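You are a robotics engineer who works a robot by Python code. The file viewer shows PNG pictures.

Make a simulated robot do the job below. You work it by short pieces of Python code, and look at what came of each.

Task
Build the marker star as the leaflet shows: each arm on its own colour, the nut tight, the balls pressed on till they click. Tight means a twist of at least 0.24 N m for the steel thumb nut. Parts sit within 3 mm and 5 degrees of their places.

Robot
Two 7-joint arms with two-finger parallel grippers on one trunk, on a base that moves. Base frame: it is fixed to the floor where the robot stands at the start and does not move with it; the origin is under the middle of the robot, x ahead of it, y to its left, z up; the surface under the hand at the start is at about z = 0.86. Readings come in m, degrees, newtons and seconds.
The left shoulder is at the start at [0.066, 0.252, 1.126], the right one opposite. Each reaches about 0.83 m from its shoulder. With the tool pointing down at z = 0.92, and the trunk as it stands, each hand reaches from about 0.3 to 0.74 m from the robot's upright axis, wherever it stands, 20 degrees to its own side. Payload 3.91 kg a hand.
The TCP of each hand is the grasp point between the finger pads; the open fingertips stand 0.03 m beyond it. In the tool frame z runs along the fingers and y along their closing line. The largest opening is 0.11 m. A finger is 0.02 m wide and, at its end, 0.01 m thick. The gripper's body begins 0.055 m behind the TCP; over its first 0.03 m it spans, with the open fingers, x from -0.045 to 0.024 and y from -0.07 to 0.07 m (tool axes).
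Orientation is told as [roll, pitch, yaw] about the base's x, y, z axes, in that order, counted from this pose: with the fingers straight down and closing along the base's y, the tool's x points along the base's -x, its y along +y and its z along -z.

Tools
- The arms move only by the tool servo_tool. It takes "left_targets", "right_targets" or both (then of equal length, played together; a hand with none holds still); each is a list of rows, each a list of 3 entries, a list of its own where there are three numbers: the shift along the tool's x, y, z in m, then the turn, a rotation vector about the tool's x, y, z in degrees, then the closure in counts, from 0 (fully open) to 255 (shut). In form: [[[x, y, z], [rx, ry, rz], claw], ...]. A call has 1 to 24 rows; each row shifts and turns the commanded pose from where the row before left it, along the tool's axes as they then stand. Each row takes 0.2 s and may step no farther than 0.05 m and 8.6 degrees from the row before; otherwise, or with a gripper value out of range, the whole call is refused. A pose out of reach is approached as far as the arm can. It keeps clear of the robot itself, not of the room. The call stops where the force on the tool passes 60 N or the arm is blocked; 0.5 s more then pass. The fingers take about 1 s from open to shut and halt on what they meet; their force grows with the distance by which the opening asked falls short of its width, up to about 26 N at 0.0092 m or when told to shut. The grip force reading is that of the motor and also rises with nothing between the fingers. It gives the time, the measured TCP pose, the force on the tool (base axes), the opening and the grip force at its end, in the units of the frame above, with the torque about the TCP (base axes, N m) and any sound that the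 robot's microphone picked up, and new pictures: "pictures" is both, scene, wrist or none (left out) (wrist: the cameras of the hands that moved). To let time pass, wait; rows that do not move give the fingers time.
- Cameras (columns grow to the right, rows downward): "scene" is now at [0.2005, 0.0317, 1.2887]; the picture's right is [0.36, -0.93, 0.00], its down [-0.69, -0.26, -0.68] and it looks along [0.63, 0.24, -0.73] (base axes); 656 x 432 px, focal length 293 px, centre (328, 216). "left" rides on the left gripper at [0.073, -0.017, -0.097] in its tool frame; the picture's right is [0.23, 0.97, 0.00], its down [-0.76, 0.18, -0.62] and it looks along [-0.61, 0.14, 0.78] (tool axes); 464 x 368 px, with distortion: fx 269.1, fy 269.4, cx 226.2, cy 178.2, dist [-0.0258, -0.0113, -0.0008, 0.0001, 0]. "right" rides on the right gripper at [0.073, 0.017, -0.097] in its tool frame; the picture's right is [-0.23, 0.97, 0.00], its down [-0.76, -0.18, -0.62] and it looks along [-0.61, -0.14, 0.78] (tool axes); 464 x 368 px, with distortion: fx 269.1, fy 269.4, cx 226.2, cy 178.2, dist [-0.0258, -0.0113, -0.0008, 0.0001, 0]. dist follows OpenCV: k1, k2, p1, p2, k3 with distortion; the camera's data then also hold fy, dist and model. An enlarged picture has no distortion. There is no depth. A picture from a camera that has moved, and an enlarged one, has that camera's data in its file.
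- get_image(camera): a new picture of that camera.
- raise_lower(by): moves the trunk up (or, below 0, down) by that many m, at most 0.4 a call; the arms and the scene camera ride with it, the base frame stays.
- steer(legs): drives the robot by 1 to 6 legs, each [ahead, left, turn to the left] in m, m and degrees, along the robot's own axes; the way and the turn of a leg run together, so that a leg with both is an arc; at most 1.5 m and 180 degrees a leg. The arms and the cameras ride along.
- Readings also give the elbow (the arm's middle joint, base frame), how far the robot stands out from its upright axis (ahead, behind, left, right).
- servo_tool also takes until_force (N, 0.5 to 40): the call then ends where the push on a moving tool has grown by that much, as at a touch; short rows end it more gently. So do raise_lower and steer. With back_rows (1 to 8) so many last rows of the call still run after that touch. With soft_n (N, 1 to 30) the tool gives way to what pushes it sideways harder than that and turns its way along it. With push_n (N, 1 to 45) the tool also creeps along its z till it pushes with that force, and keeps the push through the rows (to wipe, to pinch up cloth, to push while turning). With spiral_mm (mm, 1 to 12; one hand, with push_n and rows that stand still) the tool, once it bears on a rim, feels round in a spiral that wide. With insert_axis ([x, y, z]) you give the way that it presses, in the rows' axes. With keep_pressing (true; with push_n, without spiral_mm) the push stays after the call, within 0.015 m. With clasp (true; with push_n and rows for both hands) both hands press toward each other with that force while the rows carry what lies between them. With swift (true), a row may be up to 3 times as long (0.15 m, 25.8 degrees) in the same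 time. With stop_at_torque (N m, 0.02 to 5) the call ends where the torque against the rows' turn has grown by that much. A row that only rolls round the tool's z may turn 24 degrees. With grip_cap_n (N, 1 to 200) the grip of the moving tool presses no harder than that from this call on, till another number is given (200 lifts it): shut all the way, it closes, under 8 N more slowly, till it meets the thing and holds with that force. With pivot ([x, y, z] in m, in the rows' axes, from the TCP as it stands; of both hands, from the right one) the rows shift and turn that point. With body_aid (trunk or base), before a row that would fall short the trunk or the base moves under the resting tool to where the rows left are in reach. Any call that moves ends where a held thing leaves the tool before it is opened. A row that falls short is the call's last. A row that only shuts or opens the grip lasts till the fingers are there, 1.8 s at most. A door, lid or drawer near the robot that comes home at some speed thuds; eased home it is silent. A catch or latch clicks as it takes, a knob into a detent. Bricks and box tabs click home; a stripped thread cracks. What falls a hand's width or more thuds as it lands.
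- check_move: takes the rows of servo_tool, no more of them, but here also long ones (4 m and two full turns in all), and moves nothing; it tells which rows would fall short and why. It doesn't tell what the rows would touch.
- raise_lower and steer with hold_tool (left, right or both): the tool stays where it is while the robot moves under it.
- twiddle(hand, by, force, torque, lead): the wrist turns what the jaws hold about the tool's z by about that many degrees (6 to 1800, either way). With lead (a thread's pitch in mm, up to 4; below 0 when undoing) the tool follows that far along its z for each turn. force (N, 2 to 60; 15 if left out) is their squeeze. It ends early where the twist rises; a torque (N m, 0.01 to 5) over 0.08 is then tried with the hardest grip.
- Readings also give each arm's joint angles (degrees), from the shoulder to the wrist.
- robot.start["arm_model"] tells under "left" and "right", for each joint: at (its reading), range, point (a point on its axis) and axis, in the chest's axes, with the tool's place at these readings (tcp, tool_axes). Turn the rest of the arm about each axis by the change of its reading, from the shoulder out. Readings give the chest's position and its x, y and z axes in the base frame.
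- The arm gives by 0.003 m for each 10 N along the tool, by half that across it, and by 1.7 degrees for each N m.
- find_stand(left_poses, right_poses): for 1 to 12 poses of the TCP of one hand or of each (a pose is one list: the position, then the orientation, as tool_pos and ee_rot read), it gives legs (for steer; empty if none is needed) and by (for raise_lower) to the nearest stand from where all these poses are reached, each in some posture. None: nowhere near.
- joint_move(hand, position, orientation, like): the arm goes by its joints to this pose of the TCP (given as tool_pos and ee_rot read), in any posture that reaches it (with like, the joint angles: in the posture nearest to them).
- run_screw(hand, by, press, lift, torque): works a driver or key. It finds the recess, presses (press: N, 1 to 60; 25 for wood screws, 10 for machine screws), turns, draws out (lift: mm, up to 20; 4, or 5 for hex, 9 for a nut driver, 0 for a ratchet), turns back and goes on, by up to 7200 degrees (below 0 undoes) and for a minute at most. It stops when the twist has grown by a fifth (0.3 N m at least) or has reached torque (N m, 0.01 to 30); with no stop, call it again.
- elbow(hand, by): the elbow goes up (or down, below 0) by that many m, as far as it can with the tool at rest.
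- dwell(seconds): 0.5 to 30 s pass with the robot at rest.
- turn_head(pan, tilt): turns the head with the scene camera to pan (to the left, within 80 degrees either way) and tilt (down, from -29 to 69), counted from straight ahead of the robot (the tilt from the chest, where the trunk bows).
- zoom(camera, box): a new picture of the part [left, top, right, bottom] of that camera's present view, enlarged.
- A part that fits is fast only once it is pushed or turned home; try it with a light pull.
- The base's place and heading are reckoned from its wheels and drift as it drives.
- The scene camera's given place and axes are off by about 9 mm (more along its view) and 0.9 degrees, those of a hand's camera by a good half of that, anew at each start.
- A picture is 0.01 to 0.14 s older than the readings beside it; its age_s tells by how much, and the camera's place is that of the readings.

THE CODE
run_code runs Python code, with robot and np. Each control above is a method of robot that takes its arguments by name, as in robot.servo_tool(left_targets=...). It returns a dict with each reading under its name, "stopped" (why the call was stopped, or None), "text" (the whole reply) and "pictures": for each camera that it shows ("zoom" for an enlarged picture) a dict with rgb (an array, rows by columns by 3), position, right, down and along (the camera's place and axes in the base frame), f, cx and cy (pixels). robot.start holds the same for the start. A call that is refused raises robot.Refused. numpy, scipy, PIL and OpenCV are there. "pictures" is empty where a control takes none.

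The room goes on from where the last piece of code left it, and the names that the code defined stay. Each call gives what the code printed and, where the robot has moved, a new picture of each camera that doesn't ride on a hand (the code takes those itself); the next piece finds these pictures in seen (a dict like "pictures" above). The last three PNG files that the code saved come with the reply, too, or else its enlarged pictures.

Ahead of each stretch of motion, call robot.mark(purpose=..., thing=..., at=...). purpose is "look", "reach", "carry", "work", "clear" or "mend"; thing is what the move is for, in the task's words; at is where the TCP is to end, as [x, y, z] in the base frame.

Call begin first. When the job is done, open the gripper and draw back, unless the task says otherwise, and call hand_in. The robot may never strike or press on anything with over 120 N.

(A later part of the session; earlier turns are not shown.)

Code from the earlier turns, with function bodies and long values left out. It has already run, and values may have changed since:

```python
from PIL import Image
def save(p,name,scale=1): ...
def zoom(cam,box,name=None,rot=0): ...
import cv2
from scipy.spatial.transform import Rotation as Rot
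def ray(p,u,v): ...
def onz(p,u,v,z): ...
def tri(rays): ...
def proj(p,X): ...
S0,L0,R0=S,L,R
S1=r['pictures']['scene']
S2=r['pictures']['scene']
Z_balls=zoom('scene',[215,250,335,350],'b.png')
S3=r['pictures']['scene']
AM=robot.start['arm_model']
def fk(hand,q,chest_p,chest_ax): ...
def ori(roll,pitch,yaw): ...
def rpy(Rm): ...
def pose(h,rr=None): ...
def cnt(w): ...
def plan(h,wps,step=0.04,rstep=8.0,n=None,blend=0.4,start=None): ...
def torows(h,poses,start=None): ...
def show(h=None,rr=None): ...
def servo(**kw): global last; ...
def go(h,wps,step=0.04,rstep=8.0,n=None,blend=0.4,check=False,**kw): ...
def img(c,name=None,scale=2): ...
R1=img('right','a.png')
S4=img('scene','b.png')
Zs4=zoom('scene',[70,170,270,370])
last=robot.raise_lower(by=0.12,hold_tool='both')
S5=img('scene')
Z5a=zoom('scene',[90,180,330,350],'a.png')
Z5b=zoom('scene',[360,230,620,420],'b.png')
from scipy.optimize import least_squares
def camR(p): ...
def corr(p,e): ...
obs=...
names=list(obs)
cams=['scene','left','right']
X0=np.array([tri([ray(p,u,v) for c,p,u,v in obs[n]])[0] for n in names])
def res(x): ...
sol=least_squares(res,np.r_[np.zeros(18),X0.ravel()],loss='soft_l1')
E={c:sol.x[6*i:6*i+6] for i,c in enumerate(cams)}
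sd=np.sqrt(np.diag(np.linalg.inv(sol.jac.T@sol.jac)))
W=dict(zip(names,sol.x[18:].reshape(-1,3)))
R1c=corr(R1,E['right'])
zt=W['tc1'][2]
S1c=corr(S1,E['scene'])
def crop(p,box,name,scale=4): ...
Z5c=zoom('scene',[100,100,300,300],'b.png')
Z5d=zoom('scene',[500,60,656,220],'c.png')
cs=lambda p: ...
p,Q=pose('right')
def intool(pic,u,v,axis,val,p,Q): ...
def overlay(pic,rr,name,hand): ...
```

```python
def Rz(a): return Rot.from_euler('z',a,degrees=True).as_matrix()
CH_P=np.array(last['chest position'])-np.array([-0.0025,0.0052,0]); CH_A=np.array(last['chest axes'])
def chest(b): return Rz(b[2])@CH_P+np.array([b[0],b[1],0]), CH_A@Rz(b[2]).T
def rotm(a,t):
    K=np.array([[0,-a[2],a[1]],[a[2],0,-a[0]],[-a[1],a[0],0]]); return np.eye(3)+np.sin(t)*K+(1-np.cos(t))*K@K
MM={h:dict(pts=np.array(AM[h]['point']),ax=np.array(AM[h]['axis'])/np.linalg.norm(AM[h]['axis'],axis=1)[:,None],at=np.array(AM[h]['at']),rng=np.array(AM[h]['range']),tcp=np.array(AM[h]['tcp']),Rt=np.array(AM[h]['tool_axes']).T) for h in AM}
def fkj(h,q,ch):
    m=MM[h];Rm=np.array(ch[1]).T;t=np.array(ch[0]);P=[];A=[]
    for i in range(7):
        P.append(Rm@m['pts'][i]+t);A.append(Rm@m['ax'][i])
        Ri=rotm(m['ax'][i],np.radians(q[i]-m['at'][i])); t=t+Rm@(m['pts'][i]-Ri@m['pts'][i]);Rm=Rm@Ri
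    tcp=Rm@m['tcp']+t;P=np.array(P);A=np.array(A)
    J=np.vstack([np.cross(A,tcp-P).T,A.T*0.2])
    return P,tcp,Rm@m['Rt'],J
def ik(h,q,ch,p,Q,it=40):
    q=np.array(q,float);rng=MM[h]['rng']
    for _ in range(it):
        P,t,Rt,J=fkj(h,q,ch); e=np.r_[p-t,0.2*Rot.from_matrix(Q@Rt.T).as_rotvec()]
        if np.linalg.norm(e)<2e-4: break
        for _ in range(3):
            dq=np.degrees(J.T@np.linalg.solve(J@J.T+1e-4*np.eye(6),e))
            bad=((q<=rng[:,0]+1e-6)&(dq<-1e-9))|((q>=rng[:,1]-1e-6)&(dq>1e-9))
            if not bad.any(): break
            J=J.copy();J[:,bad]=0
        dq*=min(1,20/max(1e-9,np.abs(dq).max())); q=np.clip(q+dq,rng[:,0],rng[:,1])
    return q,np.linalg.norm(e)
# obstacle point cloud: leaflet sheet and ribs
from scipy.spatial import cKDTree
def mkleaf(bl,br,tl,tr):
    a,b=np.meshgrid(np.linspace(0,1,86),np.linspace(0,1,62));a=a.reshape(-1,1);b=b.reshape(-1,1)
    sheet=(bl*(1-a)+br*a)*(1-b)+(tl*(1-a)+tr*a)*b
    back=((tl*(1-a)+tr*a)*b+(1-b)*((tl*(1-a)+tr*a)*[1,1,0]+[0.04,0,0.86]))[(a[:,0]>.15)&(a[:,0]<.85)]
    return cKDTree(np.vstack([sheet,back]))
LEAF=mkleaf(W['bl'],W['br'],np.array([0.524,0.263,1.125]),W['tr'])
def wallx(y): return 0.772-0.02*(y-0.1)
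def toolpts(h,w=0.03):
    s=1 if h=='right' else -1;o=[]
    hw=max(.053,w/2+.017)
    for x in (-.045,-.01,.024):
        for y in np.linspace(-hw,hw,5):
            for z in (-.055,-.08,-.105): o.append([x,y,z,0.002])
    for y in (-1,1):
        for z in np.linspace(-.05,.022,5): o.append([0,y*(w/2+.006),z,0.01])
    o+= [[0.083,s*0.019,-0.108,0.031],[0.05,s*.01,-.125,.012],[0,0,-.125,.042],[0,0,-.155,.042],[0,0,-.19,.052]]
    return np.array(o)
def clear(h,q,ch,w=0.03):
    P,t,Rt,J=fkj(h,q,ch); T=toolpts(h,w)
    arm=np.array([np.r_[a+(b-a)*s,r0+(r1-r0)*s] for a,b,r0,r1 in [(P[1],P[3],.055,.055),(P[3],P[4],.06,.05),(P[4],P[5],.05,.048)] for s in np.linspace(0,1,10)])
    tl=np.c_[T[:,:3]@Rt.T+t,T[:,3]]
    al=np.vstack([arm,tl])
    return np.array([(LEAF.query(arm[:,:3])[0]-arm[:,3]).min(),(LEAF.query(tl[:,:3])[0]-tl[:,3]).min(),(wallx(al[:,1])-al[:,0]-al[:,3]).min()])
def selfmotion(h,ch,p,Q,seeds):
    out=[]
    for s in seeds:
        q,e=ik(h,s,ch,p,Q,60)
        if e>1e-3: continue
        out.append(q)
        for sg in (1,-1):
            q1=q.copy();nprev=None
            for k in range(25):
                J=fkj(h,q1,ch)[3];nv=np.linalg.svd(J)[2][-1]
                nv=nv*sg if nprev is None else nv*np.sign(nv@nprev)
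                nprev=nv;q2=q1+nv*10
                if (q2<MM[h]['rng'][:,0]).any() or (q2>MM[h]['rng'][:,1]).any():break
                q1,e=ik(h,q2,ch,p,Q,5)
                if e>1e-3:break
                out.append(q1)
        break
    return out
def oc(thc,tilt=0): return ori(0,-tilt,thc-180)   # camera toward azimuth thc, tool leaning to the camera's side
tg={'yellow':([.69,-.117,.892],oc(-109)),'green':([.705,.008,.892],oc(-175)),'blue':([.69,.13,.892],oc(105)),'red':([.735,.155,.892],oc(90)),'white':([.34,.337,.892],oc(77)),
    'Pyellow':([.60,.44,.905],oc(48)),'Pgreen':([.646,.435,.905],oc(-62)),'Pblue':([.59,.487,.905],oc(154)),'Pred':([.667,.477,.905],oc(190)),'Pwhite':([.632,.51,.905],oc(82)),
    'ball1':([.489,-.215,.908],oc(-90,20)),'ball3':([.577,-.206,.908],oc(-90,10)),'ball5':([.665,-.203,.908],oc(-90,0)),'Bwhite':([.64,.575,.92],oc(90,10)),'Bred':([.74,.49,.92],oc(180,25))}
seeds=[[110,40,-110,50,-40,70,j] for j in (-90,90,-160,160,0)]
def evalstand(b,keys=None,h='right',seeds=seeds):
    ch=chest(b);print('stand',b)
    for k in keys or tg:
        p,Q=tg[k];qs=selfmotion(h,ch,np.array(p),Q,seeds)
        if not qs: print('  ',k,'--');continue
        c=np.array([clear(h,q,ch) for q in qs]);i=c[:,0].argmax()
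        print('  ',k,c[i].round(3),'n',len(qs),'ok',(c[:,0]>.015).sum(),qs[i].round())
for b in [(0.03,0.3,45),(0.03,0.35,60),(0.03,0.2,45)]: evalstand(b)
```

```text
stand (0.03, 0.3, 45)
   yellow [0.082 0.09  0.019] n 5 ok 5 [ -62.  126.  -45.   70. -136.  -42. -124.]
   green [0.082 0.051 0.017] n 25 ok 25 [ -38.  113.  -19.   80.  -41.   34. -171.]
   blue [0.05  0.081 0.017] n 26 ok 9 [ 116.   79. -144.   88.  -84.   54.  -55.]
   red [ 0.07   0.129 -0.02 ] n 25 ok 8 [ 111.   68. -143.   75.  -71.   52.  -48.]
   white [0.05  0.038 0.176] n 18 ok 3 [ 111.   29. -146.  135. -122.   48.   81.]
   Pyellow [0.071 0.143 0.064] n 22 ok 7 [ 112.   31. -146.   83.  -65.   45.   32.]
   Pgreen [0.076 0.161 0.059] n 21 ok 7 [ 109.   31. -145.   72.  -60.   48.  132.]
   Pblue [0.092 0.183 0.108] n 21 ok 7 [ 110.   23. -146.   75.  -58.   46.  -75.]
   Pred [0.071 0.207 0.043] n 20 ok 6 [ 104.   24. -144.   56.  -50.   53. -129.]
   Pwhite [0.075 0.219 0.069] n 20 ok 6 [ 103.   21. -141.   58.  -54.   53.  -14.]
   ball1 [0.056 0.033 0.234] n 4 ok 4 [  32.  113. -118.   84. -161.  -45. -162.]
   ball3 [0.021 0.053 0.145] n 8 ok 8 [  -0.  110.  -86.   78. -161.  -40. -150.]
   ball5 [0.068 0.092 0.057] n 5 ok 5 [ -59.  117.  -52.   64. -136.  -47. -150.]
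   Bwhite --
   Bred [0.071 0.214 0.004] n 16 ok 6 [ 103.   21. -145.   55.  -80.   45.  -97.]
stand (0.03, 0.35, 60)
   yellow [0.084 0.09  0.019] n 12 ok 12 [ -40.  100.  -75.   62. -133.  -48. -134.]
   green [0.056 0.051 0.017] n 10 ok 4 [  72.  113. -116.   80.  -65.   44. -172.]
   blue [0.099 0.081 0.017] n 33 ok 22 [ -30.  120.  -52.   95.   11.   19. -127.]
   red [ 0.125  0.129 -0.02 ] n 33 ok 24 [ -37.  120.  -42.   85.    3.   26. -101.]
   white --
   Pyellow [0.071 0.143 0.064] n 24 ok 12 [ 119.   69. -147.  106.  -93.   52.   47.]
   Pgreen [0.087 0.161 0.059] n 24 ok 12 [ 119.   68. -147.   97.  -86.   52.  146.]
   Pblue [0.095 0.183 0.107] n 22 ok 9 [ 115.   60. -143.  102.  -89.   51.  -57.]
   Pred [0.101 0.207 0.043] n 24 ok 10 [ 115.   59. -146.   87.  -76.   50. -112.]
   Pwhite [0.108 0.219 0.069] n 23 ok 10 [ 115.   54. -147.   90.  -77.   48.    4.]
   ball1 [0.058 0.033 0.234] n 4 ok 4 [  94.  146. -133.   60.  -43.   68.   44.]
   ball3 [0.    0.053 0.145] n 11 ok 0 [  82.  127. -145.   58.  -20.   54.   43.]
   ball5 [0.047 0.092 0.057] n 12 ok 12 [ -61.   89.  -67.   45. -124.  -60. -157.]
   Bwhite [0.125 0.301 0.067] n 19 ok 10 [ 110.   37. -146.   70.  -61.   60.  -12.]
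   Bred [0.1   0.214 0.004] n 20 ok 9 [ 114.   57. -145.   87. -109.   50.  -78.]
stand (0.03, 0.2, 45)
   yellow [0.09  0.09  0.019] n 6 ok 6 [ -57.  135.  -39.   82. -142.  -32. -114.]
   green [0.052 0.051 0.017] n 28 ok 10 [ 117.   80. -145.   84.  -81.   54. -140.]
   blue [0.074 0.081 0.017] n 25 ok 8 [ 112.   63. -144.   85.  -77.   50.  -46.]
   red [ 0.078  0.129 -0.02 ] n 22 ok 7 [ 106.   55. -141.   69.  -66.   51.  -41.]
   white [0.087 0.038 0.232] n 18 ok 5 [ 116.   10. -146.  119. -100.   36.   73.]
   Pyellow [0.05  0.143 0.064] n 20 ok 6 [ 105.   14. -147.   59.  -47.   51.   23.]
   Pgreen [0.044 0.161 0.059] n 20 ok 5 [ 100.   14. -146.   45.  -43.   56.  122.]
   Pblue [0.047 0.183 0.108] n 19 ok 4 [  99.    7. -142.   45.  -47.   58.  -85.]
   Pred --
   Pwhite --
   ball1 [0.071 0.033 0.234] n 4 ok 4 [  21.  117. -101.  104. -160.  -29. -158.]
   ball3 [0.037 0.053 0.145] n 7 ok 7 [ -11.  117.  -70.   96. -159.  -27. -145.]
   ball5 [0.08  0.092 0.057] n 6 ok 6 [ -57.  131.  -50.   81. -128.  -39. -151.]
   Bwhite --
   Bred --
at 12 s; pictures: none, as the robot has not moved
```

```python
def swivel(h,q,ch):
    P=fkj(h,q,ch)[0];u=P[5]-P[1];u/=np.linalg.norm(u);e=P[3]-P[1];e-=u*(e@u);up=np.array([0,0,1.])-u*u[2];up/=np.linalg.norm(up)
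    return np.degrees(np.arctan2(e@np.cross(u,up),e@up))
def natural(h,ch,p,Q):
    for s in [[j1,j2,-115,70,-30,60,j] for j1,j2 in ((130,50),(130,110)) for j in (-90,90,-160,160,0)]:
        q,e=ik(h,s,ch,p,Q,40)
        if e<1e-3 and q[0]>20 and q[2]<-40 and q[5]>0: return selfmotion(h,ch,p,Q,[q])
    return []
def evalstand(b,keys=None,h='right'):
    ch=chest(b);print('stand',b,'shoulder',fkj(h,AM[h]['at'],ch)[0][1])
    for k in keys or tg:
        p,Q=tg[k];qs=natural(h,ch,np.array(p),Q)
        if not qs: print('  ',k,'--');continue
        c=np.array([clear(h,q,ch) for q in qs]);sw=np.array([swivel(h,q,ch) for q in qs]);i=np.abs(sw-10).argmin();ok=sw[c[:,0]>.015]
        print('  ',k,c[i].round(3),'sw',round(sw[i]),'range',round(sw.min()),round(sw.max()),'ok',(round(ok.min()),round(ok.max())) if len(ok) else None,qs[i].round())
tg.update(ball1=([.489,-.217,.906],oc(-90,25)),ball2=([.532,-.215,.906],oc(-90,25)),ball3=([.577,-.214,.906],oc(-90,25)),ball4=([.62,-.21,.906],oc(-90,15)))
for b in [(0.04,0.27,60),(0.04,0.22,75),(0.04,0.28,75),(0.04,0.18,85)]: evalstand(b)
```

```text
stand (0.04, 0.27, 60) shoulder [0.2681 0.1493 1.2578]
   yellow [0.082 0.09  0.019] sw 11 range -15 151 ok (-15, 54) [  34.  110. -107.   80.  -21.   30.   91.]
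   green [0.1   0.051 0.017] sw 19 range 19 131 ok (19, 68) [  12.  110.  -76.   91.  -42.   27. -171.]
   blue [0.102 0.081 0.017] sw 11 range 11 137 ok (11, 73) [-27. 120. -40. 100. -35.  18. -78.]
   red [ 0.13   0.129 -0.02 ] sw 12 range 12 78 ok (12, 78) [-36. 120. -29.  89. -28.  25. -68.]
   white [0.031 0.038 0.13 ] sw 58 range 58 138 ok (58, 58) [ 105.   42. -145.  142. -130.   57.   93.]
   Pyellow [0.081 0.143 0.064] sw 52 range 52 150 ok (52, 85) [ 115.   53. -145.   97.  -82.   48.   48.]
   Pgreen [0.095 0.161 0.059] sw 51 range 51 158 ok (51, 88) [ 114.   54. -145.   88.  -76.   49.  147.]
   Pblue [0.107 0.183 0.108] sw 46 range 46 155 ok (46, 85) [ 114.   43. -147.   90.  -74.   45.  -59.]
   Pred [0.1   0.207 0.043] sw 46 range 46 159 ok (46, 85) [ 111.   45. -145.   76.  -65.   49. -113.]
   Pwhite [0.101 0.219 0.069] sw 47 range 47 163 ok (47, 83) [ 109.   41. -143.   77.  -67.   49.    1.]
   ball1 [0.078 0.041 0.234] sw 22 range 22 34 ok (22, 34) [  77.  139. -145.   80.  -14.   52.   34.]
   ball3 [0.048 0.082 0.146] sw 17 range 17 72 ok (17, 72) [  78.  126. -146.   66.   -4.   58.   35.]
   ball5 [0.064 0.092 0.057] sw 8 range -34 159 ok (-34, 60) [  50.  113. -127.   72.  -13.   36.   56.]
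   Bwhite [0.096 0.301 0.067] sw 40 range 40 155 ok (40, 155) [ 102.   23. -143.   48.  -51.   67.  -19.]
   Bred [0.102 0.214 0.004] sw 44 range 44 136 ok (44, 86) [ 110.   43. -146.   75.  -97.   47.  -80.]
   ball2 [0.061 0.057 0.191] sw 21 range 21 53 ok (21, 53) [  77.  133. -144.   74.  -10.   54.   35.]
   ball4 [0.043 0.088 0.103] sw 8 range -52 103 ok (-52, 103) [  64.  118. -142.   68.    3.   49.   37.]
stand (0.04, 0.22, 75) shoulder [0.2916 0.1624 1.2578]
   yellow [0.088 0.09  0.019] sw 9 range -53 66 ok (-53, 59) [  59.  122. -137.   84.  -19.   27.   88.]
   green [0.106 0.051 0.017] sw 18 range 18 93 ok (18, 70) [  48.  119. -115.   96.  -45.   24. -170.]
   blue [0.108 0.081 0.017] sw 10 range 1 117 ok (1, 75) [  3. 116. -75. 105. -40.  14. -75.]
   red [ 0.138  0.129 -0.02 ] sw 11 range 1 138 ok (1, 75) [ -5. 113. -65.  95. -30.  21. -66.]
   white --
   Pyellow [0.082 0.143 0.064] sw 60 range 60 146 ok (60, 87) [ 120.   73. -146.  103.  -92.   54.   54.]
   Pgreen [0.089 0.161 0.059] sw 59 range 59 152 ok (59, 88) [ 120.   74. -147.   95.  -87.   54.  154.]
   Pblue [0.099 0.183 0.092] sw 55 range 55 147 ok (55, 86) [ 117.   63. -146.   97.  -85.   51.  -51.]
   Pred [0.091 0.207 0.043] sw 54 range 54 162 ok (54, 88) [ 114.   66. -144.   84.  -77.   52. -105.]
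   Pwhite [0.098 0.219 0.069] sw 51 range 51 159 ok (51, 88) [ 114.   59. -146.   85.  -75.   50.    9.]
   ball1 --
   ball3 --
   ball5 [0.066 0.092 0.057] sw 11 range 11 52 ok (11, 52) [  69.  130. -146.   74.  -18.   35.   58.]
   Bwhite [0.101 0.301 0.067] sw 42 range 42 157 ok (42, 91) [ 107.   42. -145.   60.  -56.   64.  -11.]
   Bred [0.095 0.214 0.004] sw 51 range 51 138 ok (51, 86) [ 115.   63. -146.   83. -106.   53.  -74.]
   ball2 --
   ball4 [0.04  0.088 0.103] sw 24 range 24 36 ok (24, 36) [  81.  142. -146.   70.  -20.   50.   48.]
stand (0.04, 0.28, 75) shoulder [0.2916 0.2224 1.2578]
   yellow [0.076 0.09  0.019] sw 11 range 11 66 ok (11, 52) [  70.  125. -146.   72.  -18.   35.   80.]
   green [0.084 0.051 0.017] sw 30 range 30 78 ok (30, 63) [  69.  127. -127.   89.  -57.   34. -171.]
   blue [0.104 0.081 0.017] sw 11 range -6 106 ok (-6, 69) [ 23. 116. -95. 103. -39.  16. -84.]
   red [ 0.135  0.129 -0.02 ] sw 11 range -4 127 ok (-4, 76) [ 13. 113. -84.  94. -29.  22. -75.]
   white --
   Pyellow [0.07  0.143 0.064] sw 69 range 69 119 ok (69, 83) [ 124.   88. -147.  111. -101.   61.   53.]
   Pgreen [0.07  0.161 0.059] sw 69 range 69 112 ok (69, 82) [ 126.   89. -147.  103.  -97.   61.  153.]
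   Pblue [0.088 0.183 0.084] sw 62 range 62 141 ok (62, 86) [ 121.   76. -147.  107.  -95.   55.  -49.]
   Pred [0.085 0.207 0.043] sw 61 range 61 146 ok (61, 86) [ 121.   78. -147.   94.  -87.   55. -103.]
   Pwhite [0.091 0.219 0.069] sw 58 range 58 150 ok (58, 88) [ 119.   71. -146.   96.  -86.   53.   13.]
   ball1 --
   ball3 --
   ball5 [0.04  0.092 0.057] sw 27 range 27 53 ok (27, 46) [  85.  137. -145.   58.  -36.   48.   59.]
   Bwhite [0.108 0.301 0.067] sw 50 range 50 136 ok (50, 89) [ 112.   54. -144.   76.  -69.   62.   -4.]
   Bred [0.087 0.214 0.004] sw 59 range 59 139 ok (59, 87) [ 120.   75. -147.   93. -116.   57.  -74.]
   ball2 --
   ball4 [0.009 0.088 0.103] sw 33 range 33 40 ok None [  93.  143. -145.   49.  -28.   63.   45.]
stand (0.04, 0.18, 85) shoulder [0.2977 0.167  1.2578]
   yellow [0.087 0.09  0.019] sw 12 range 12 37 ok (12, 37) [  69.  133. -146.   84.  -25.   28.   91.]
   green [0.108 0.051 0.017] sw 16 range 16 64 ok (16, 64) [  58.  126. -129.   97.  -43.   22. -171.]
   blue [0.109 0.081 0.017] sw 10 range -6 92 ok (-6, 70) [ 25. 117. -99. 107. -43.  13. -72.]
   red [ 0.141  0.129 -0.02 ] sw 9 range -5 119 ok (-5, 75) [ 16. 114. -90.  96. -26.  19. -70.]
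   white --
   Pyellow [0.071 0.143 0.064] sw 69 range 69 117 ok (69, 87) [ 125.   88. -147.  105.  -97.   61.   55.]
   Pgreen [0.068 0.161 0.059] sw 69 range 69 99 ok (69, 84) [ 126.   90. -147.   97.  -94.   61.  155.]
   Pblue [0.087 0.183 0.084] sw 61 range 61 148 ok (61, 88) [ 121.   76. -147.   99.  -90.   55.  -49.]
   Pred [0.083 0.207 0.043] sw 60 range 60 145 ok (60, 88) [ 121.   79. -147.   86.  -82.   56. -102.]
   Pwhite [0.089 0.219 0.069] sw 57 range 57 158 ok (57, 88) [ 118.   72. -146.   87.  -80.   53.   12.]
   ball1 --
   ball3 --
   ball5 [0.054 0.092 0.057] sw 26 range 26 26 ok (26, 26) [  80.  147. -144.   75.  -40.   40.   70.]
   Bwhite [0.096 0.301 0.067] sw 47 range 47 157 ok (47, 89) [ 108.   54. -143.   63.  -61.   65.   -8.]
   Bred [0.085 0.214 0.004] sw 57 range 57 139 ok (57, 89) [ 119.   76. -147.   85. -110.   57.  -74.]
   ball2 --
   ball4 --
at 12 s; pictures: none, as the robot has not moved
```

```python
def leg_to(x,y,hd):
    bx,by,bh=last['robot x, y, heading']; d=Rz(-bh)[:2,:2]@np.array([x-bx,y-by]); t=np.radians(hd-bh)
    if abs(t)>1e-3: d=Rz(-np.degrees(t)/2)[:2,:2]@d*(t/2)/np.sin(t/2)
    return [round(float(d[0]),4),round(float(d[1]),4),round(float(hd-bh),2)]
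print('leg',onz(cs(S5),220,428,0),onz(cs(S5),212,428,0),onz(corr(L0,E['left']),271,15,0))
robot.mark(purpose="reach",thing="the blue arm",at=[0.63,0.1,1.218])
last=robot.steer(legs=[leg_to(0.03,0.2,10)])
print(last['text'])
R2=img('right','a.png',3)
S6=img('scene')
Z6a=zoom('scene',[200,150,420,330],'b.png')
```

```text
leg [0.3181 0.5398 0.    ] [0.3072 0.5704 0.    ] [0.3106 0.5303 0.    ]
time: 14.4
left_tool_pos: [0.232, 0.5735, 1.1382]
left_ee_rot: [0.2, 0.1, 9.8]
left_force: [0.1, -0.8, -0.3]
left_wrist_torque: [0.01, 0.0, -0.01]
left_grip_width: 0.11
left_gripper_force: 0.1
left_joint angles: [4.5, 113.0, 10.1, 139.2, -70.1, 76.7, -130.3]
left_elbow: [-0.0162, 0.7481, 1.3908]
right_tool_pos: [0.6286, 0.0877, 1.219]
right_ee_rot: [0.0, 8.1, 9.9]
right_force: [-0.3, -0.5, 0.2]
right_wrist_torque: [0.07, 0.0, -0.01]
right_grip_width: 0.1102
right_gripper_force: 0.1
right_joint angles: [120.0, 16.2, -110.2, 46.5, -61.7, 102.0, -152.0]
right_elbow: [0.3954, -0.0714, 1.3686]
trunk travel left (down, up): [-0.51, 0.004]
robot x, y, heading: [0.0369, 0.1903, 9.6]
stands out: [0.652, 0.28, 0.634, 0.396]
chest position: [0.0202, 0.1864, 1.2591]
chest axes: [[0.9758, 0.1675, -0.1406], [-0.169, 0.9856, 0.001], [0.1387, 0.0227, 0.9901]]
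head pan, tilt: [20.0, 39.9]
at 14 s; pictures: scene, a.png, b.png
```

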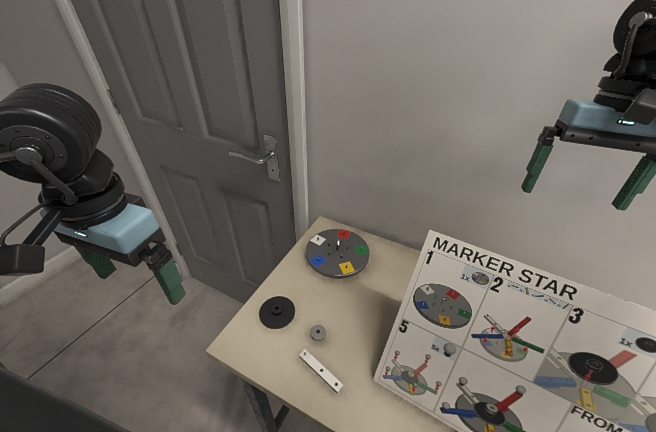

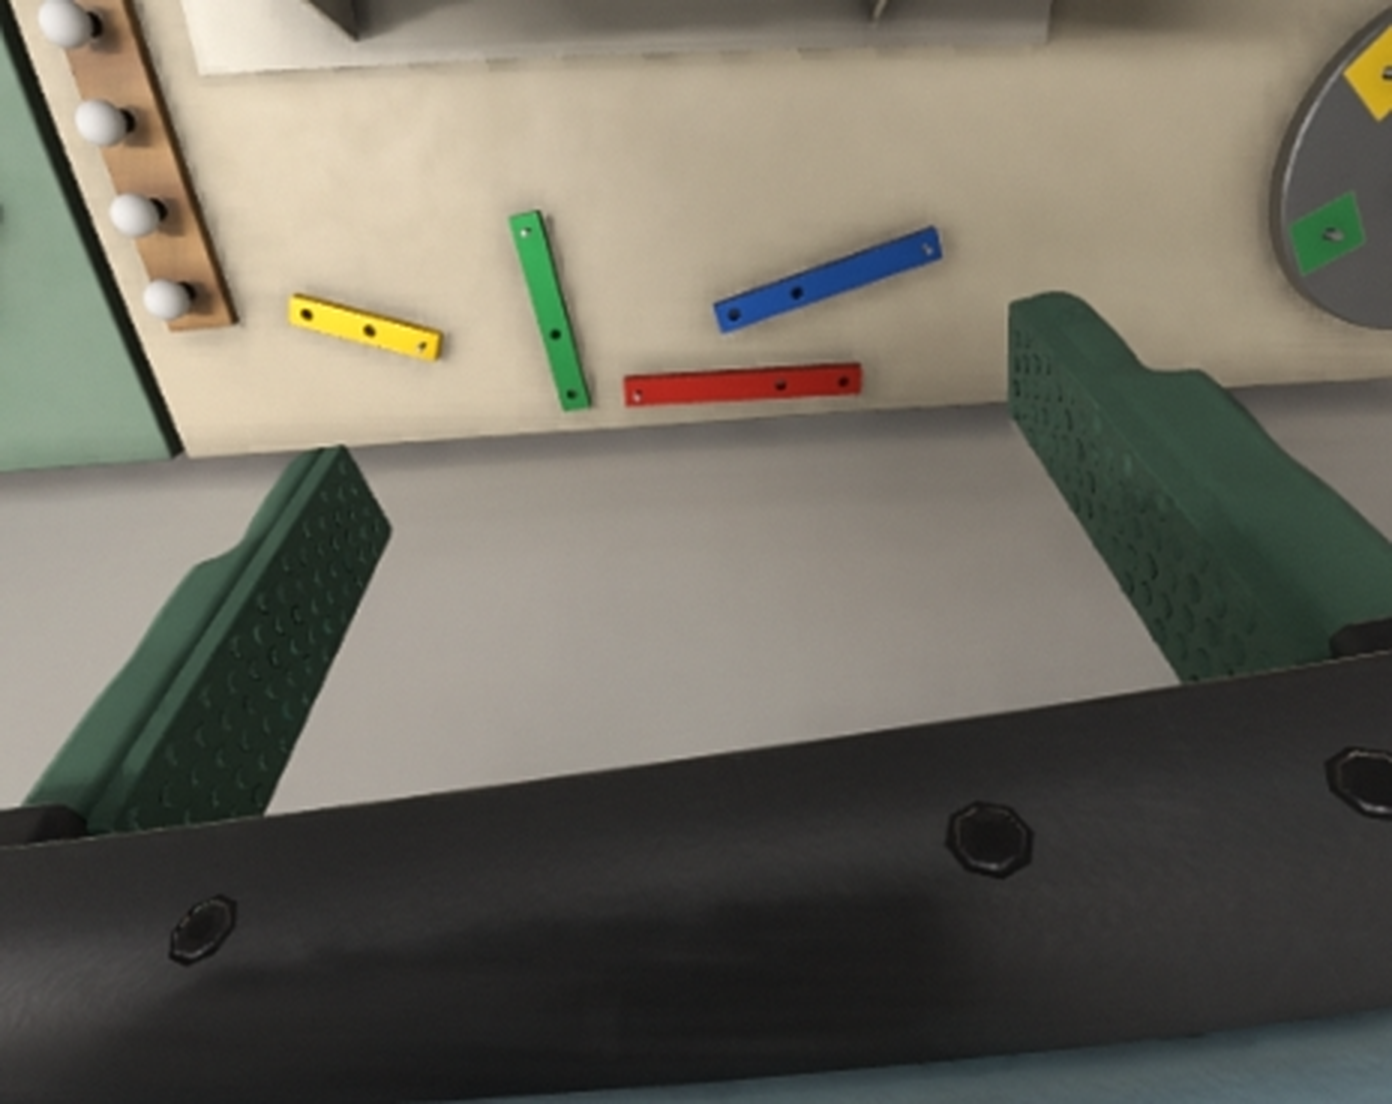

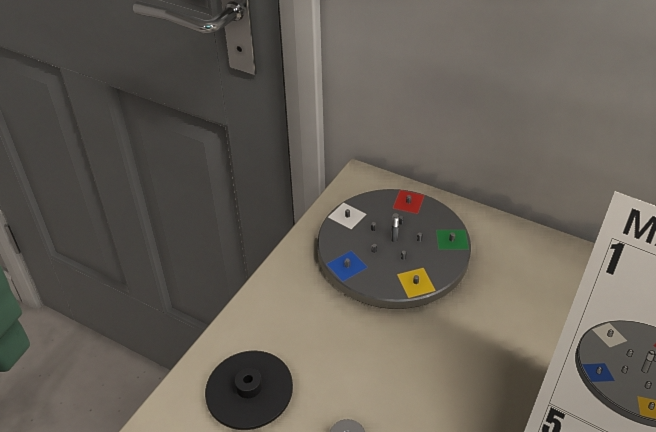

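```python
def o3(p,u,v): return ('right',p,u/3,v/3)
obs['ball2'].append(o3(R2,65,23));obs['ball3'].append(o3(R2,100,122))
obs['ball4']=[o3(R1,712,299),o3(R2,134,214)];obs['ball5']=[o3(R1,731,378),o3(R2,167,299)]
obs['y1']=[o3(R1,850.5,372),o3(R2,306.5,314)];obs['y2']=[o3(R1,913,377.5),o3(R2,369.5,330.5)]
obs['b1']=[o3(R1,1294,304),o3(R2,734,315)];obs['b2']=[o3(R1,1361,273.5),o3(R2,797,293)]
obs['r2']=[o3(R1,1331,368),o3(R2,781,385.5)];obs['g3']=[o3(R1,1096,255),o3(R2,525,232)]
obs['tc3']=[o3(R1,695,528),o3(R2,186,457)];obs['foot']=[o3(R1,770,150),o3(R2,200,75)]
obs['rack']=[o3(R1,706,407),o3(R2,170,330)]
obs['ypin']+=[('scene',Z6a,416,277)];obs['bpin']+=[('scene',Z6a,347,260.5)];obs['stud']+=[('scene',Z6a,396,217)];obs['cap']+=[('scene',Z6a,248,379)]
obs['tc2']+=[('scene',Z6a,353,159)];obs['tl']+=[('scene',Z6a,615,191)];obs['tc1']+=[('scene',S6,206,351)];obs['bl']+=[('scene',S6,374,379)]
obs['key']=[('scene',S1,375.3,116),('scene',Z5c,277.5,129),('scene',S0,132,79),('scene',S4,127,129.5),('scene',Z6a,239.5,49)]
names=list(obs)
second=[id(R2),id(S6),id(Z6a)]
def shift(p,o):
    q=dict(p);Rm=Rz(o[2]);c=np.array([0.04,0.19,0])
    q['position']=Rm@(p['position']-c)+c+[o[0],o[1],0]
    for k in('right','down','along'):q[k]=Rm@p[k]
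    return q
X0=np.array([tri([ray(p,u,v) for c,p,u,v in obs[n]])[0] for n in names])
def res(x):
    E={c:x[6*i:6*i+6] for i,c in enumerate(cams)};od=x[18:21];X=x[21:].reshape(-1,3);o=[]
    for n,Xi in zip(names,X):
        for c,p,u,v in obs[n]:
            pc=corr(p,E[c])
            if id(p) not in second: pc=shift(pc,od)
            o+=list((proj(pc,Xi)-[u,v])/(0.8 if c=='scene' else 0.5))
    for c in cams:
        s=1 if c=='scene' else .6
        o+=list(E[c][:3]/(.006*s))+list(E[c][3:]/np.radians(.6*s))
    o+=list(od/[.004,.004,.3])
    return np.array(o)
sol=least_squares(res,np.r_[np.zeros(21),X0.ravel()],loss='soft_l1',x_scale='jac',max_nfev=25)
E={c:sol.x[6*i:6*i+6] for i,c in enumerate(cams)};od=sol.x[18:21];print('odo',od)
for c in cams: print(c,E[c][:3]*1000,np.degrees(E[c][3:]))
sd=np.sqrt(np.diag(np.linalg.inv(sol.jac.T@sol.jac)))
W=dict(zip(names,sol.x[21:].reshape(-1,3)))
for n,s in zip(names,sd[21:].reshape(-1,3)): print(n,W[n],s)
print(np.sqrt(np.mean(sol.fun**2)),np.abs(sol.fun).max())
R2c=corr(R2,E['right'])
for n,(u,v,z) in dict(g1=(571,394.5,.868),g2=(555.5,334,.868),r1=(843,381.5,.868),r2=(781,385.5,.868),r3=(637,398,.875),b3=(929,250,.875),y3=(421,348,.875),te=(780,418,.86),gpin=(1328,237,.875)).items(): print(n,onz(R2c,u/3,v/3,z))
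print('floor',[onz(cs(S6),u,v,0) for u,v in [(190,278),(243,303)]],[onz(cs(Z6a),u,v,0) for u,v in [(45,307),(170,370)]])
Z6b=zoom('scene',[60,180,260,320],'a.png')
Z6c=zoom('scene',[230,100,380,260],'b.png')
Z2a=zoom('right',[20,110,110,190],'c.png')
```

```text
odo [-0.0011  0.0017 -0.1579]
scene [ 3.7335 -3.7064 -2.4885] [ 0.1992  0.5912 -0.8837]
left [-1.2249  0.2925 -6.4375] [-0.2035  0.0312 -0.6216]
right [ 2.1069 -3.8411  1.3746] [0.0768 0.2456 0.0461]
tr [ 0.5102 -0.1541  1.1279] [0.002  0.0027 0.0023]
tl [0.52   0.2641 1.1289] [0.0033 0.0026 0.0036]
br [ 0.3587 -0.1468  0.8733] [0.0031 0.0025 0.005 ]
bl [0.3675 0.2642 0.8738] [0.0019 0.0017 0.0039]
nut [0.3932 0.3986 0.883 ] [0.0024 0.0021 0.0044]
cap [0.3939 0.5025 0.887 ] [0.0021 0.0022 0.0037]
wh1 [0.3258 0.3197 0.8777] [0.002  0.0018 0.0043]
wh2 [0.3337 0.355  0.8771] [0.002  0.0018 0.0043]
tc1 [0.2545 0.5782 0.8605] [0.0022 0.004  0.0048]
tc2 [0.7304 0.5973 0.8644] [0.0055 0.006  0.0061]
ypin [0.568  0.4213 0.8969] [0.0046 0.0026 0.0051]
bpin [0.5532 0.495  0.8953] [0.0048 0.0032 0.0053]
stud [0.6157 0.4722 0.9198] [0.0034 0.0029 0.0042]
ball1 [ 0.4847 -0.201   0.8915] [0.0022 0.0025 0.0027]
ball2 [ 0.5276 -0.1993  0.8933] [0.0021 0.0026 0.0027]
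ball3 [ 0.5712 -0.1976  0.8937] [0.002  0.0027 0.0027]
rod [ 0.6122 -0.2996  0.8689] [0.0024 0.0031 0.0032]
pic_red [0.4135 0.0652 0.9892] [0.0089 0.0025 0.0137]
pic_green [0.3921 0.0212 0.9364] [0.0039 0.0023 0.0075]
pic_ab [ 0.3876 -0.0637  0.9239] [0.003  0.0022 0.005 ]
pic_abr [ 0.4118 -0.0636  0.975 ] [0.0037 0.0023 0.0054]
ball4 [ 0.6149 -0.2008  0.8925] [0.0022 0.0029 0.0041]
ball5 [ 0.6595 -0.1992  0.8924] [0.0023 0.0031 0.0041]
y1 [ 0.6765 -0.1324  0.8749] [0.0023 0.0029 0.0042]
y2 [ 0.6873 -0.0979  0.8756] [0.0023 0.0028 0.0042]
b1 [0.6873 0.1089 0.8786] [0.0026 0.0023 0.0049]
b2 [0.6771 0.1432 0.8784] [0.0026 0.0023 0.0051]
r2 [0.7294 0.135  0.8787] [0.0029 0.0024 0.0051]
g3 [0.6378 0.0004 0.8815] [0.0021 0.0024 0.0043]
tc3 [ 0.7647 -0.2429  0.8654] [0.0028 0.0036 0.0044]
foot [ 0.5538 -0.1575  0.8671] [0.0022 0.0027 0.0042]
rack [ 0.6815 -0.2181  0.8719] [0.0024 0.0032 0.0042]
key [0.7258 0.7591 0.9792] [0.0067 0.0061 0.0052]
1.6623941683806784 9.851188965981692
g1 [0.7333 0.0114 0.868 ]
g2 [0.6965 0.0068 0.868 ]
r1 [0.7323 0.1723 0.868 ]
r2 [0.7332 0.1361 0.868 ]
r3 [0.7346 0.0513 0.875 ]
b3 [0.6583 0.2133 0.875 ]
y3 [ 0.6988 -0.0705  0.875 ]
te [0.757  0.1363 0.86  ]
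gpin [0.6589 0.4252 0.875 ]
floor [array([0.7101, 1.5069, 0.    ]), array([0.7404, 1.1093, 0.    ])] [array([0.717 , 1.4966, 0.    ]), array([0.738 , 1.0984, 0.    ])]
at 14 s; pictures: a.png, b.png, c.png
```

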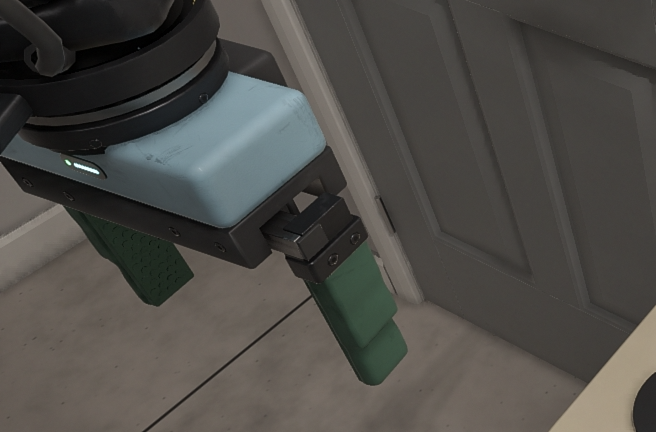

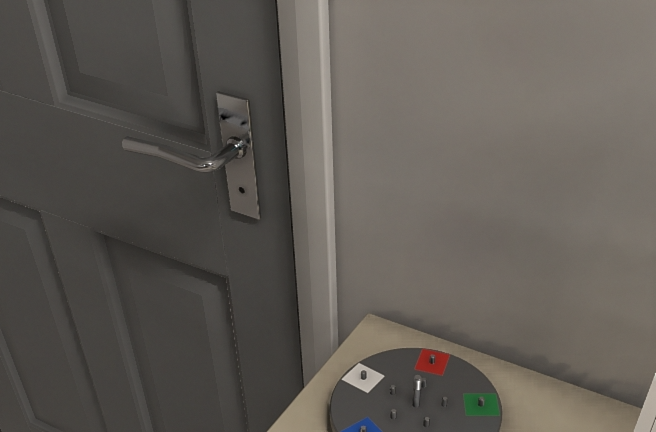

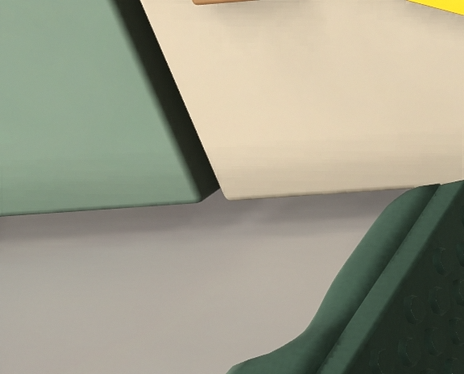

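```python
obs['key'].append(('scene',Z6c,241.5,190)); obs['tc2'].append(('scene',Z6c,369,313)); second+=[id(Z6c),id(Z6b)]
obs['dplate']=[('scene',Z6c,260,219),('scene',Z5c,296,150),('scene',S1,220+631/4,516/4),('scene',S0,144.5,95)]
obs['dfoot']=[('scene',Z6b,418,305),('scene',Z5c,160,400)]
names=list(obs)
X0=np.array([W[n] if n in W else tri([ray(corr(p,E[c]),u,v) for c,p,u,v in obs[n]])[0] for n in names])
from scipy.sparse import lil_matrix
x0=np.r_[sol.x[:21],X0.ravel()]
sp=lil_matrix((len(res(x0)),len(x0)));sp[:,:21]=1;k=0
for j,n in enumerate(names):
    m=2*len(obs[n]);sp[k:k+m,21+3*j:24+3*j]=1;k+=m
from scipy.optimize._numdiff import approx_derivative
def gn(res,x,sp=None,it=12):
    for i in range(it):
        r=res(x);J=approx_derivative(res,x,method='2-point',abs_step=1e-6,sparsity=sp)
        if sp is not None:J=J.toarray()
        w=1/np.sqrt(1+(r/2)**2)
        H=J.T@(J*w[:,None]);x=x-np.linalg.solve(H,J.T@(w*r))
    return x,res(x),np.sqrt(np.diag(np.linalg.inv(H)))
x,rr,sd=gn(res,x0,sp)
E={c:x[6*i:6*i+6] for i,c in enumerate(cams)};od=x[18:21];print('odo',od)
for c in cams: print(c,E[c][:3]*1000,np.degrees(E[c][3:]))
W=dict(zip(names,x[21:].reshape(-1,3)));k=0
for n,s in zip(names,sd[21:].reshape(-1,3)):
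    m=2*len(obs[n]);print(n,W[n],s,np.abs(rr[k:k+m]).max().round(1));k+=m
print(np.sqrt(np.mean(rr**2)))
print('floor',[onz(cs(Z6b),u,v,0) for u,v in [(424,300),(585,380)]])
# door frame edge where it meets the wall
A=[];b=[]
for p,u,v in [(Z6c,337,300),(Z6c,330,20),(Z5c,372,228),(Z5c,312,10),(S1,220+708/4,695/4),(S1,220+836/4,10/4),(S4,186,180)]:
    pc=cs(p); pc=pc if id(p) in second else shift(pc,od); o,d=ray(pc,u,v); n=np.array([-d[1],d[0]]);n/=np.linalg.norm(n);A.append(n);b.append(n@o[:2])
xx=np.linalg.lstsq(np.array(A),np.array(b),rcond=None)[0];print(xx,np.array(A)@xx-b)
```

```text
odo [-0.0001 -0.0011 -0.0484]
scene [ 3.7959 -5.2291  0.3757] [ 0.1164  1.278  -0.5418]
left [-1.6732  2.3041  2.8505] [-0.3562 -0.2014 -0.3215]
right [ 3.0734 -2.6586  7.1161] [-0.0012 -0.1988 -0.3171]
tr [ 0.5149 -0.1613  1.1265] [0.0012 0.0013 0.0017] 0.7
tl [0.5265 0.2586 1.1267] [0.0017 0.0012 0.0021] 1.2
br [ 0.3658 -0.157   0.8633] [0.0017 0.0012 0.0029] 1.8
bl [0.3763 0.2618 0.8666] [0.0008 0.0012 0.0024] 2.0
nut [0.404  0.3971 0.8756] [0.0011 0.0015 0.0026] 1.2
cap [0.4043 0.5017 0.8798] [0.0011 0.0015 0.0025] 0.7
wh1 [0.335  0.318  0.8708] [0.0008 0.0013 0.0025] 0.5
wh2 [0.3432 0.3534 0.8704] [0.0009 0.0014 0.0025] 0.4
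tc1 [0.2653 0.5776 0.8536] [0.0011 0.0027 0.0034] 1.6
tc2 [0.7405 0.5877 0.8622] [0.0029 0.0025 0.0032] 2.1
ypin [0.5857 0.4207 0.8843] [0.0018 0.0017 0.0027] 0.7
bpin [0.5708 0.4959 0.8827] [0.0018 0.0019 0.0027] 0.8
stud [0.627  0.4673 0.9144] [0.0023 0.0021 0.003 ] 0.9
ball1 [ 0.4891 -0.2108  0.8861] [0.0012 0.0013 0.0019] 1.1
ball2 [ 0.5321 -0.2089  0.8885] [0.001  0.0014 0.0019] 1.0
ball3 [ 0.5762 -0.2078  0.8885] [0.0011 0.0014 0.0019] 0.6
rod [ 0.6172 -0.3114  0.8631] [0.0017 0.0018 0.0023] 1.6
pic_red [0.4303 0.0601 0.9689] [0.0032 0.0014 0.0051] 0.6
pic_green [0.4016 0.0146 0.9253] [0.0021 0.0012 0.004 ] 0.6
pic_ab [ 0.3962 -0.072   0.9132] [0.0017 0.0011 0.0028] 0.5
pic_abr [ 0.4226 -0.0726  0.9627] [0.0019 0.0011 0.0027] 0.6
ball4 [ 0.6202 -0.2066  0.888 ] [0.0011 0.0017 0.0026] 0.3
ball5 [ 0.665  -0.205   0.8879] [0.0012 0.0018 0.0026] 0.4
y1 [ 0.6821 -0.1381  0.8689] [0.0012 0.0016 0.0027] 0.5
y2 [ 0.693  -0.1034  0.8688] [0.0012 0.0015 0.0027] 0.1
b1 [0.6933 0.1056 0.8675] [0.0013 0.0014 0.003 ] 0.5
b2 [0.683  0.1404 0.8665] [0.0013 0.0015 0.003 ] 0.2
r2 [0.7359 0.1322 0.8671] [0.0015 0.0016 0.0031] 0.3
g3 [ 0.6431 -0.0044  0.8727] [0.001  0.0013 0.0027] 0.1
tc3 [ 0.7705 -0.2486  0.8615] [0.0017 0.0022 0.0031] 0.3
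foot [ 0.5587 -0.1637  0.8615] [0.001  0.0015 0.0026] 0.4
rack [ 0.687  -0.2239  0.8676] [0.0013 0.0019 0.0028] 0.0
key [0.7469 0.7609 0.9691] [0.0036 0.0036 0.0032] 7.3
dplate [0.7541 0.7451 0.9309] [0.0042 0.0042 0.0038] 1.3
dfoot [0.7085 1.4622 0.0336] [0.0105 0.0224 0.0244] 0.8
0.7510282911873978
floor [array([0.7355, 1.4908, 0.    ]), array([0.7537, 1.0939, 0.    ])]
[0.7532 0.6383] [-0.0009  0.0001  0.     -0.0013  0.0042 -0.0007 -0.0015]
at 14 s; pictures: none, as the robot has not moved
```

```python
Z6d=zoom('scene',[290,218,390,288]); second.append(id(Z6d)); save(Z6d,'a.png',2)
R2c=corr(R2,E['right'])
for n,(u,v,z) in dict(g1=(571,394.5,.868),g2=(555.5,334,.868),g3=(526,234,.868),r1=(843,381.5,.868),r2=(781,385.5,.868),r3=(638,392,.868),b3=(926,245,.868),y3=(425,344,.868)).items(): W[n]=onz(R2c,u/3,v/3,z);print(n,W[n])
for c in 'ygbr': print(c,np.linalg.norm((W[c+'2']-W[c+'1'])[:2]),np.linalg.norm((W[c+'3']-W[c+'1'])[:2]),np.degrees(np.arctan2(*(W[c+'3']-W[c+'1'])[1::-1])))
for n,(u,v) in dict(y=(416,277),b=(347,260.5),w=(347,211),r=(409,197.5),g=(452.5,234.5)).items():
    X=onz(cs(Z6a),u,v,0.8835);d=X-W['stud'];print(n,X,np.linalg.norm(d[:2]),np.degrees(np.arctan2(d[1],d[0])))
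Z6e=zoom('scene',[250,290,360,400]); second.append(id(Z6e)); save(Z6e,'b.png',2)
```

```text
g1 [0.7366 0.0084 0.868 ]
g2 [0.7    0.0038 0.868 ]
g3 [ 0.645  -0.0051  0.868 ]
r1 [0.7347 0.1678 0.868 ]
r2 [0.7358 0.132  0.868 ]
r3 [0.7366 0.0483 0.868 ]
b3 [0.6602 0.2081 0.868 ]
y3 [ 0.7025 -0.0729  0.868 ]
y 0.03631495012590247 0.0682609085793673 72.60701523960395
g 0.036834087677305415 0.09255314682453408 -171.59491460644534
b 0.036321772023867625 0.10779572856887142 107.88035233686657
r 0.03579996245879314 0.11958410986510068 -89.10385514449341
y [0.5861 0.4214 0.8835] 0.0614277379489139 -131.77220750635482
b [0.5698 0.4951 0.8835] 0.06366675206882784 154.08801852542732
w [0.6347 0.5334 0.8835] 0.06662389180971102 83.42335415358598
r [0.6909 0.4823 0.8835] 0.06554786443678967 13.253319760237865
g [0.6615 0.4135 0.8835] 0.06381271617834629 -57.34730328281557
at 14 s; pictures: a.png, b.png
```

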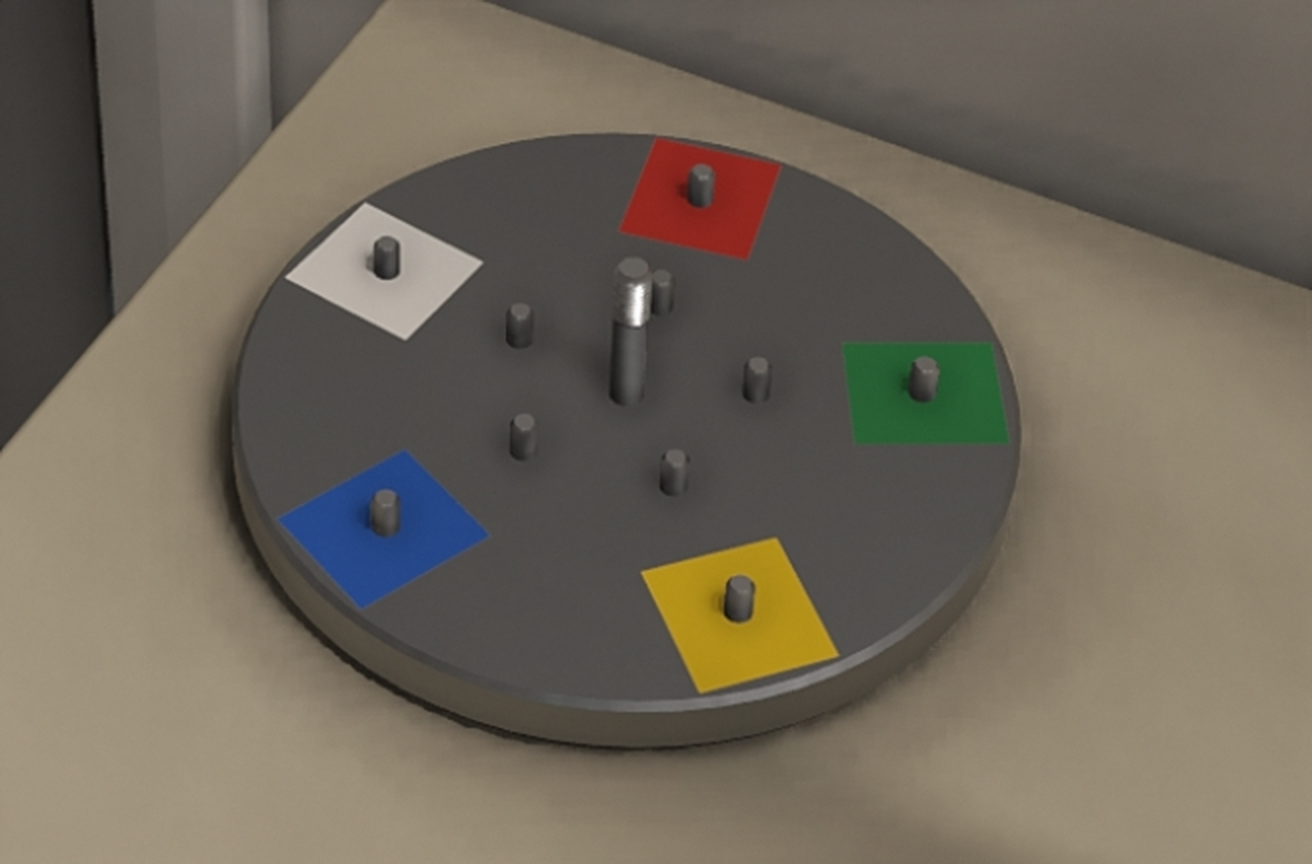

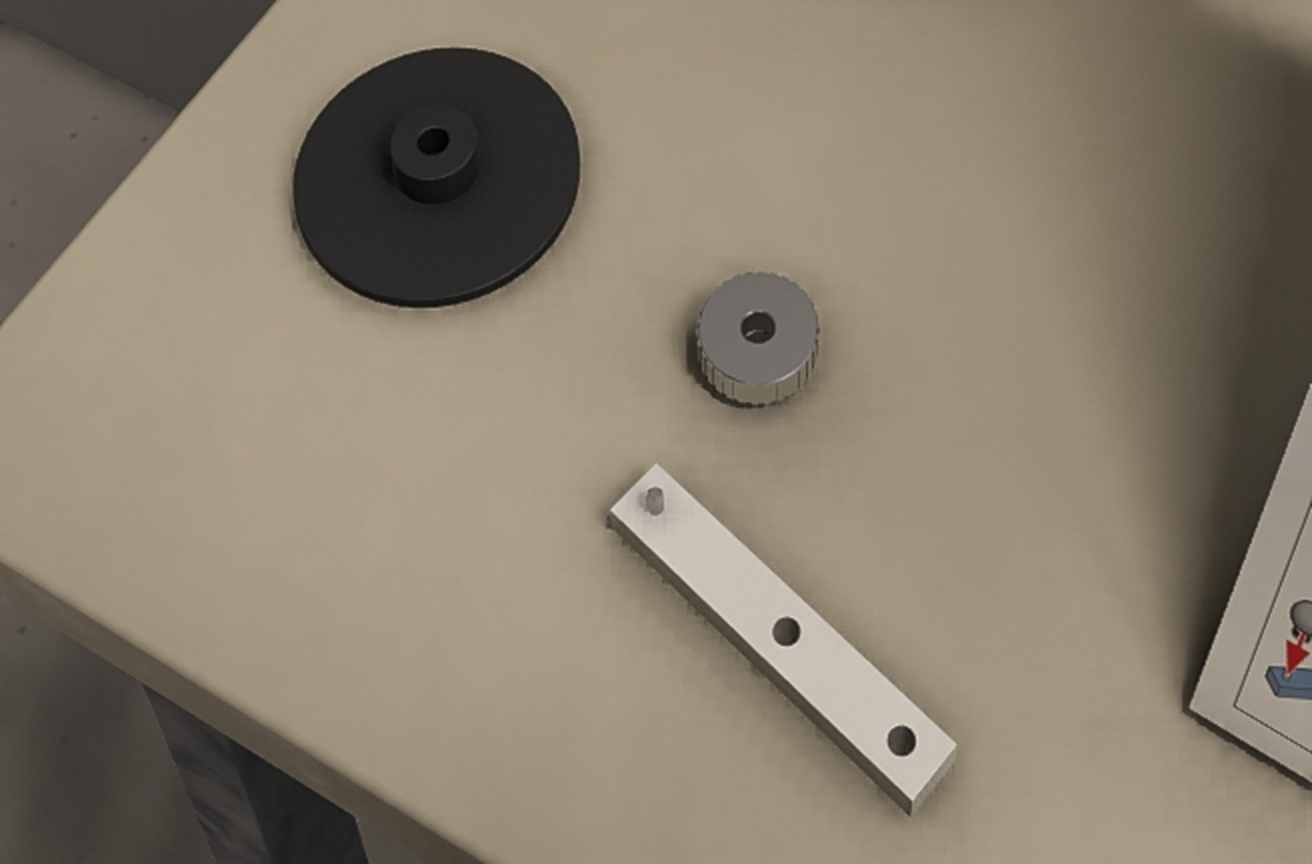

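```python
robot.mark(purpose="look",thing="the room where the left elbow swings",at=[0.232,0.5735,1.138])
last=robot.turn_head(pan=80,tilt=15)
S7=last['pictures']['scene'];print(last['head pan, tilt'],S7['along'])
```

```text
[80.0, 15.1] [ 0.0042  0.9656 -0.2599]
at 16 s; pictures: scene
```

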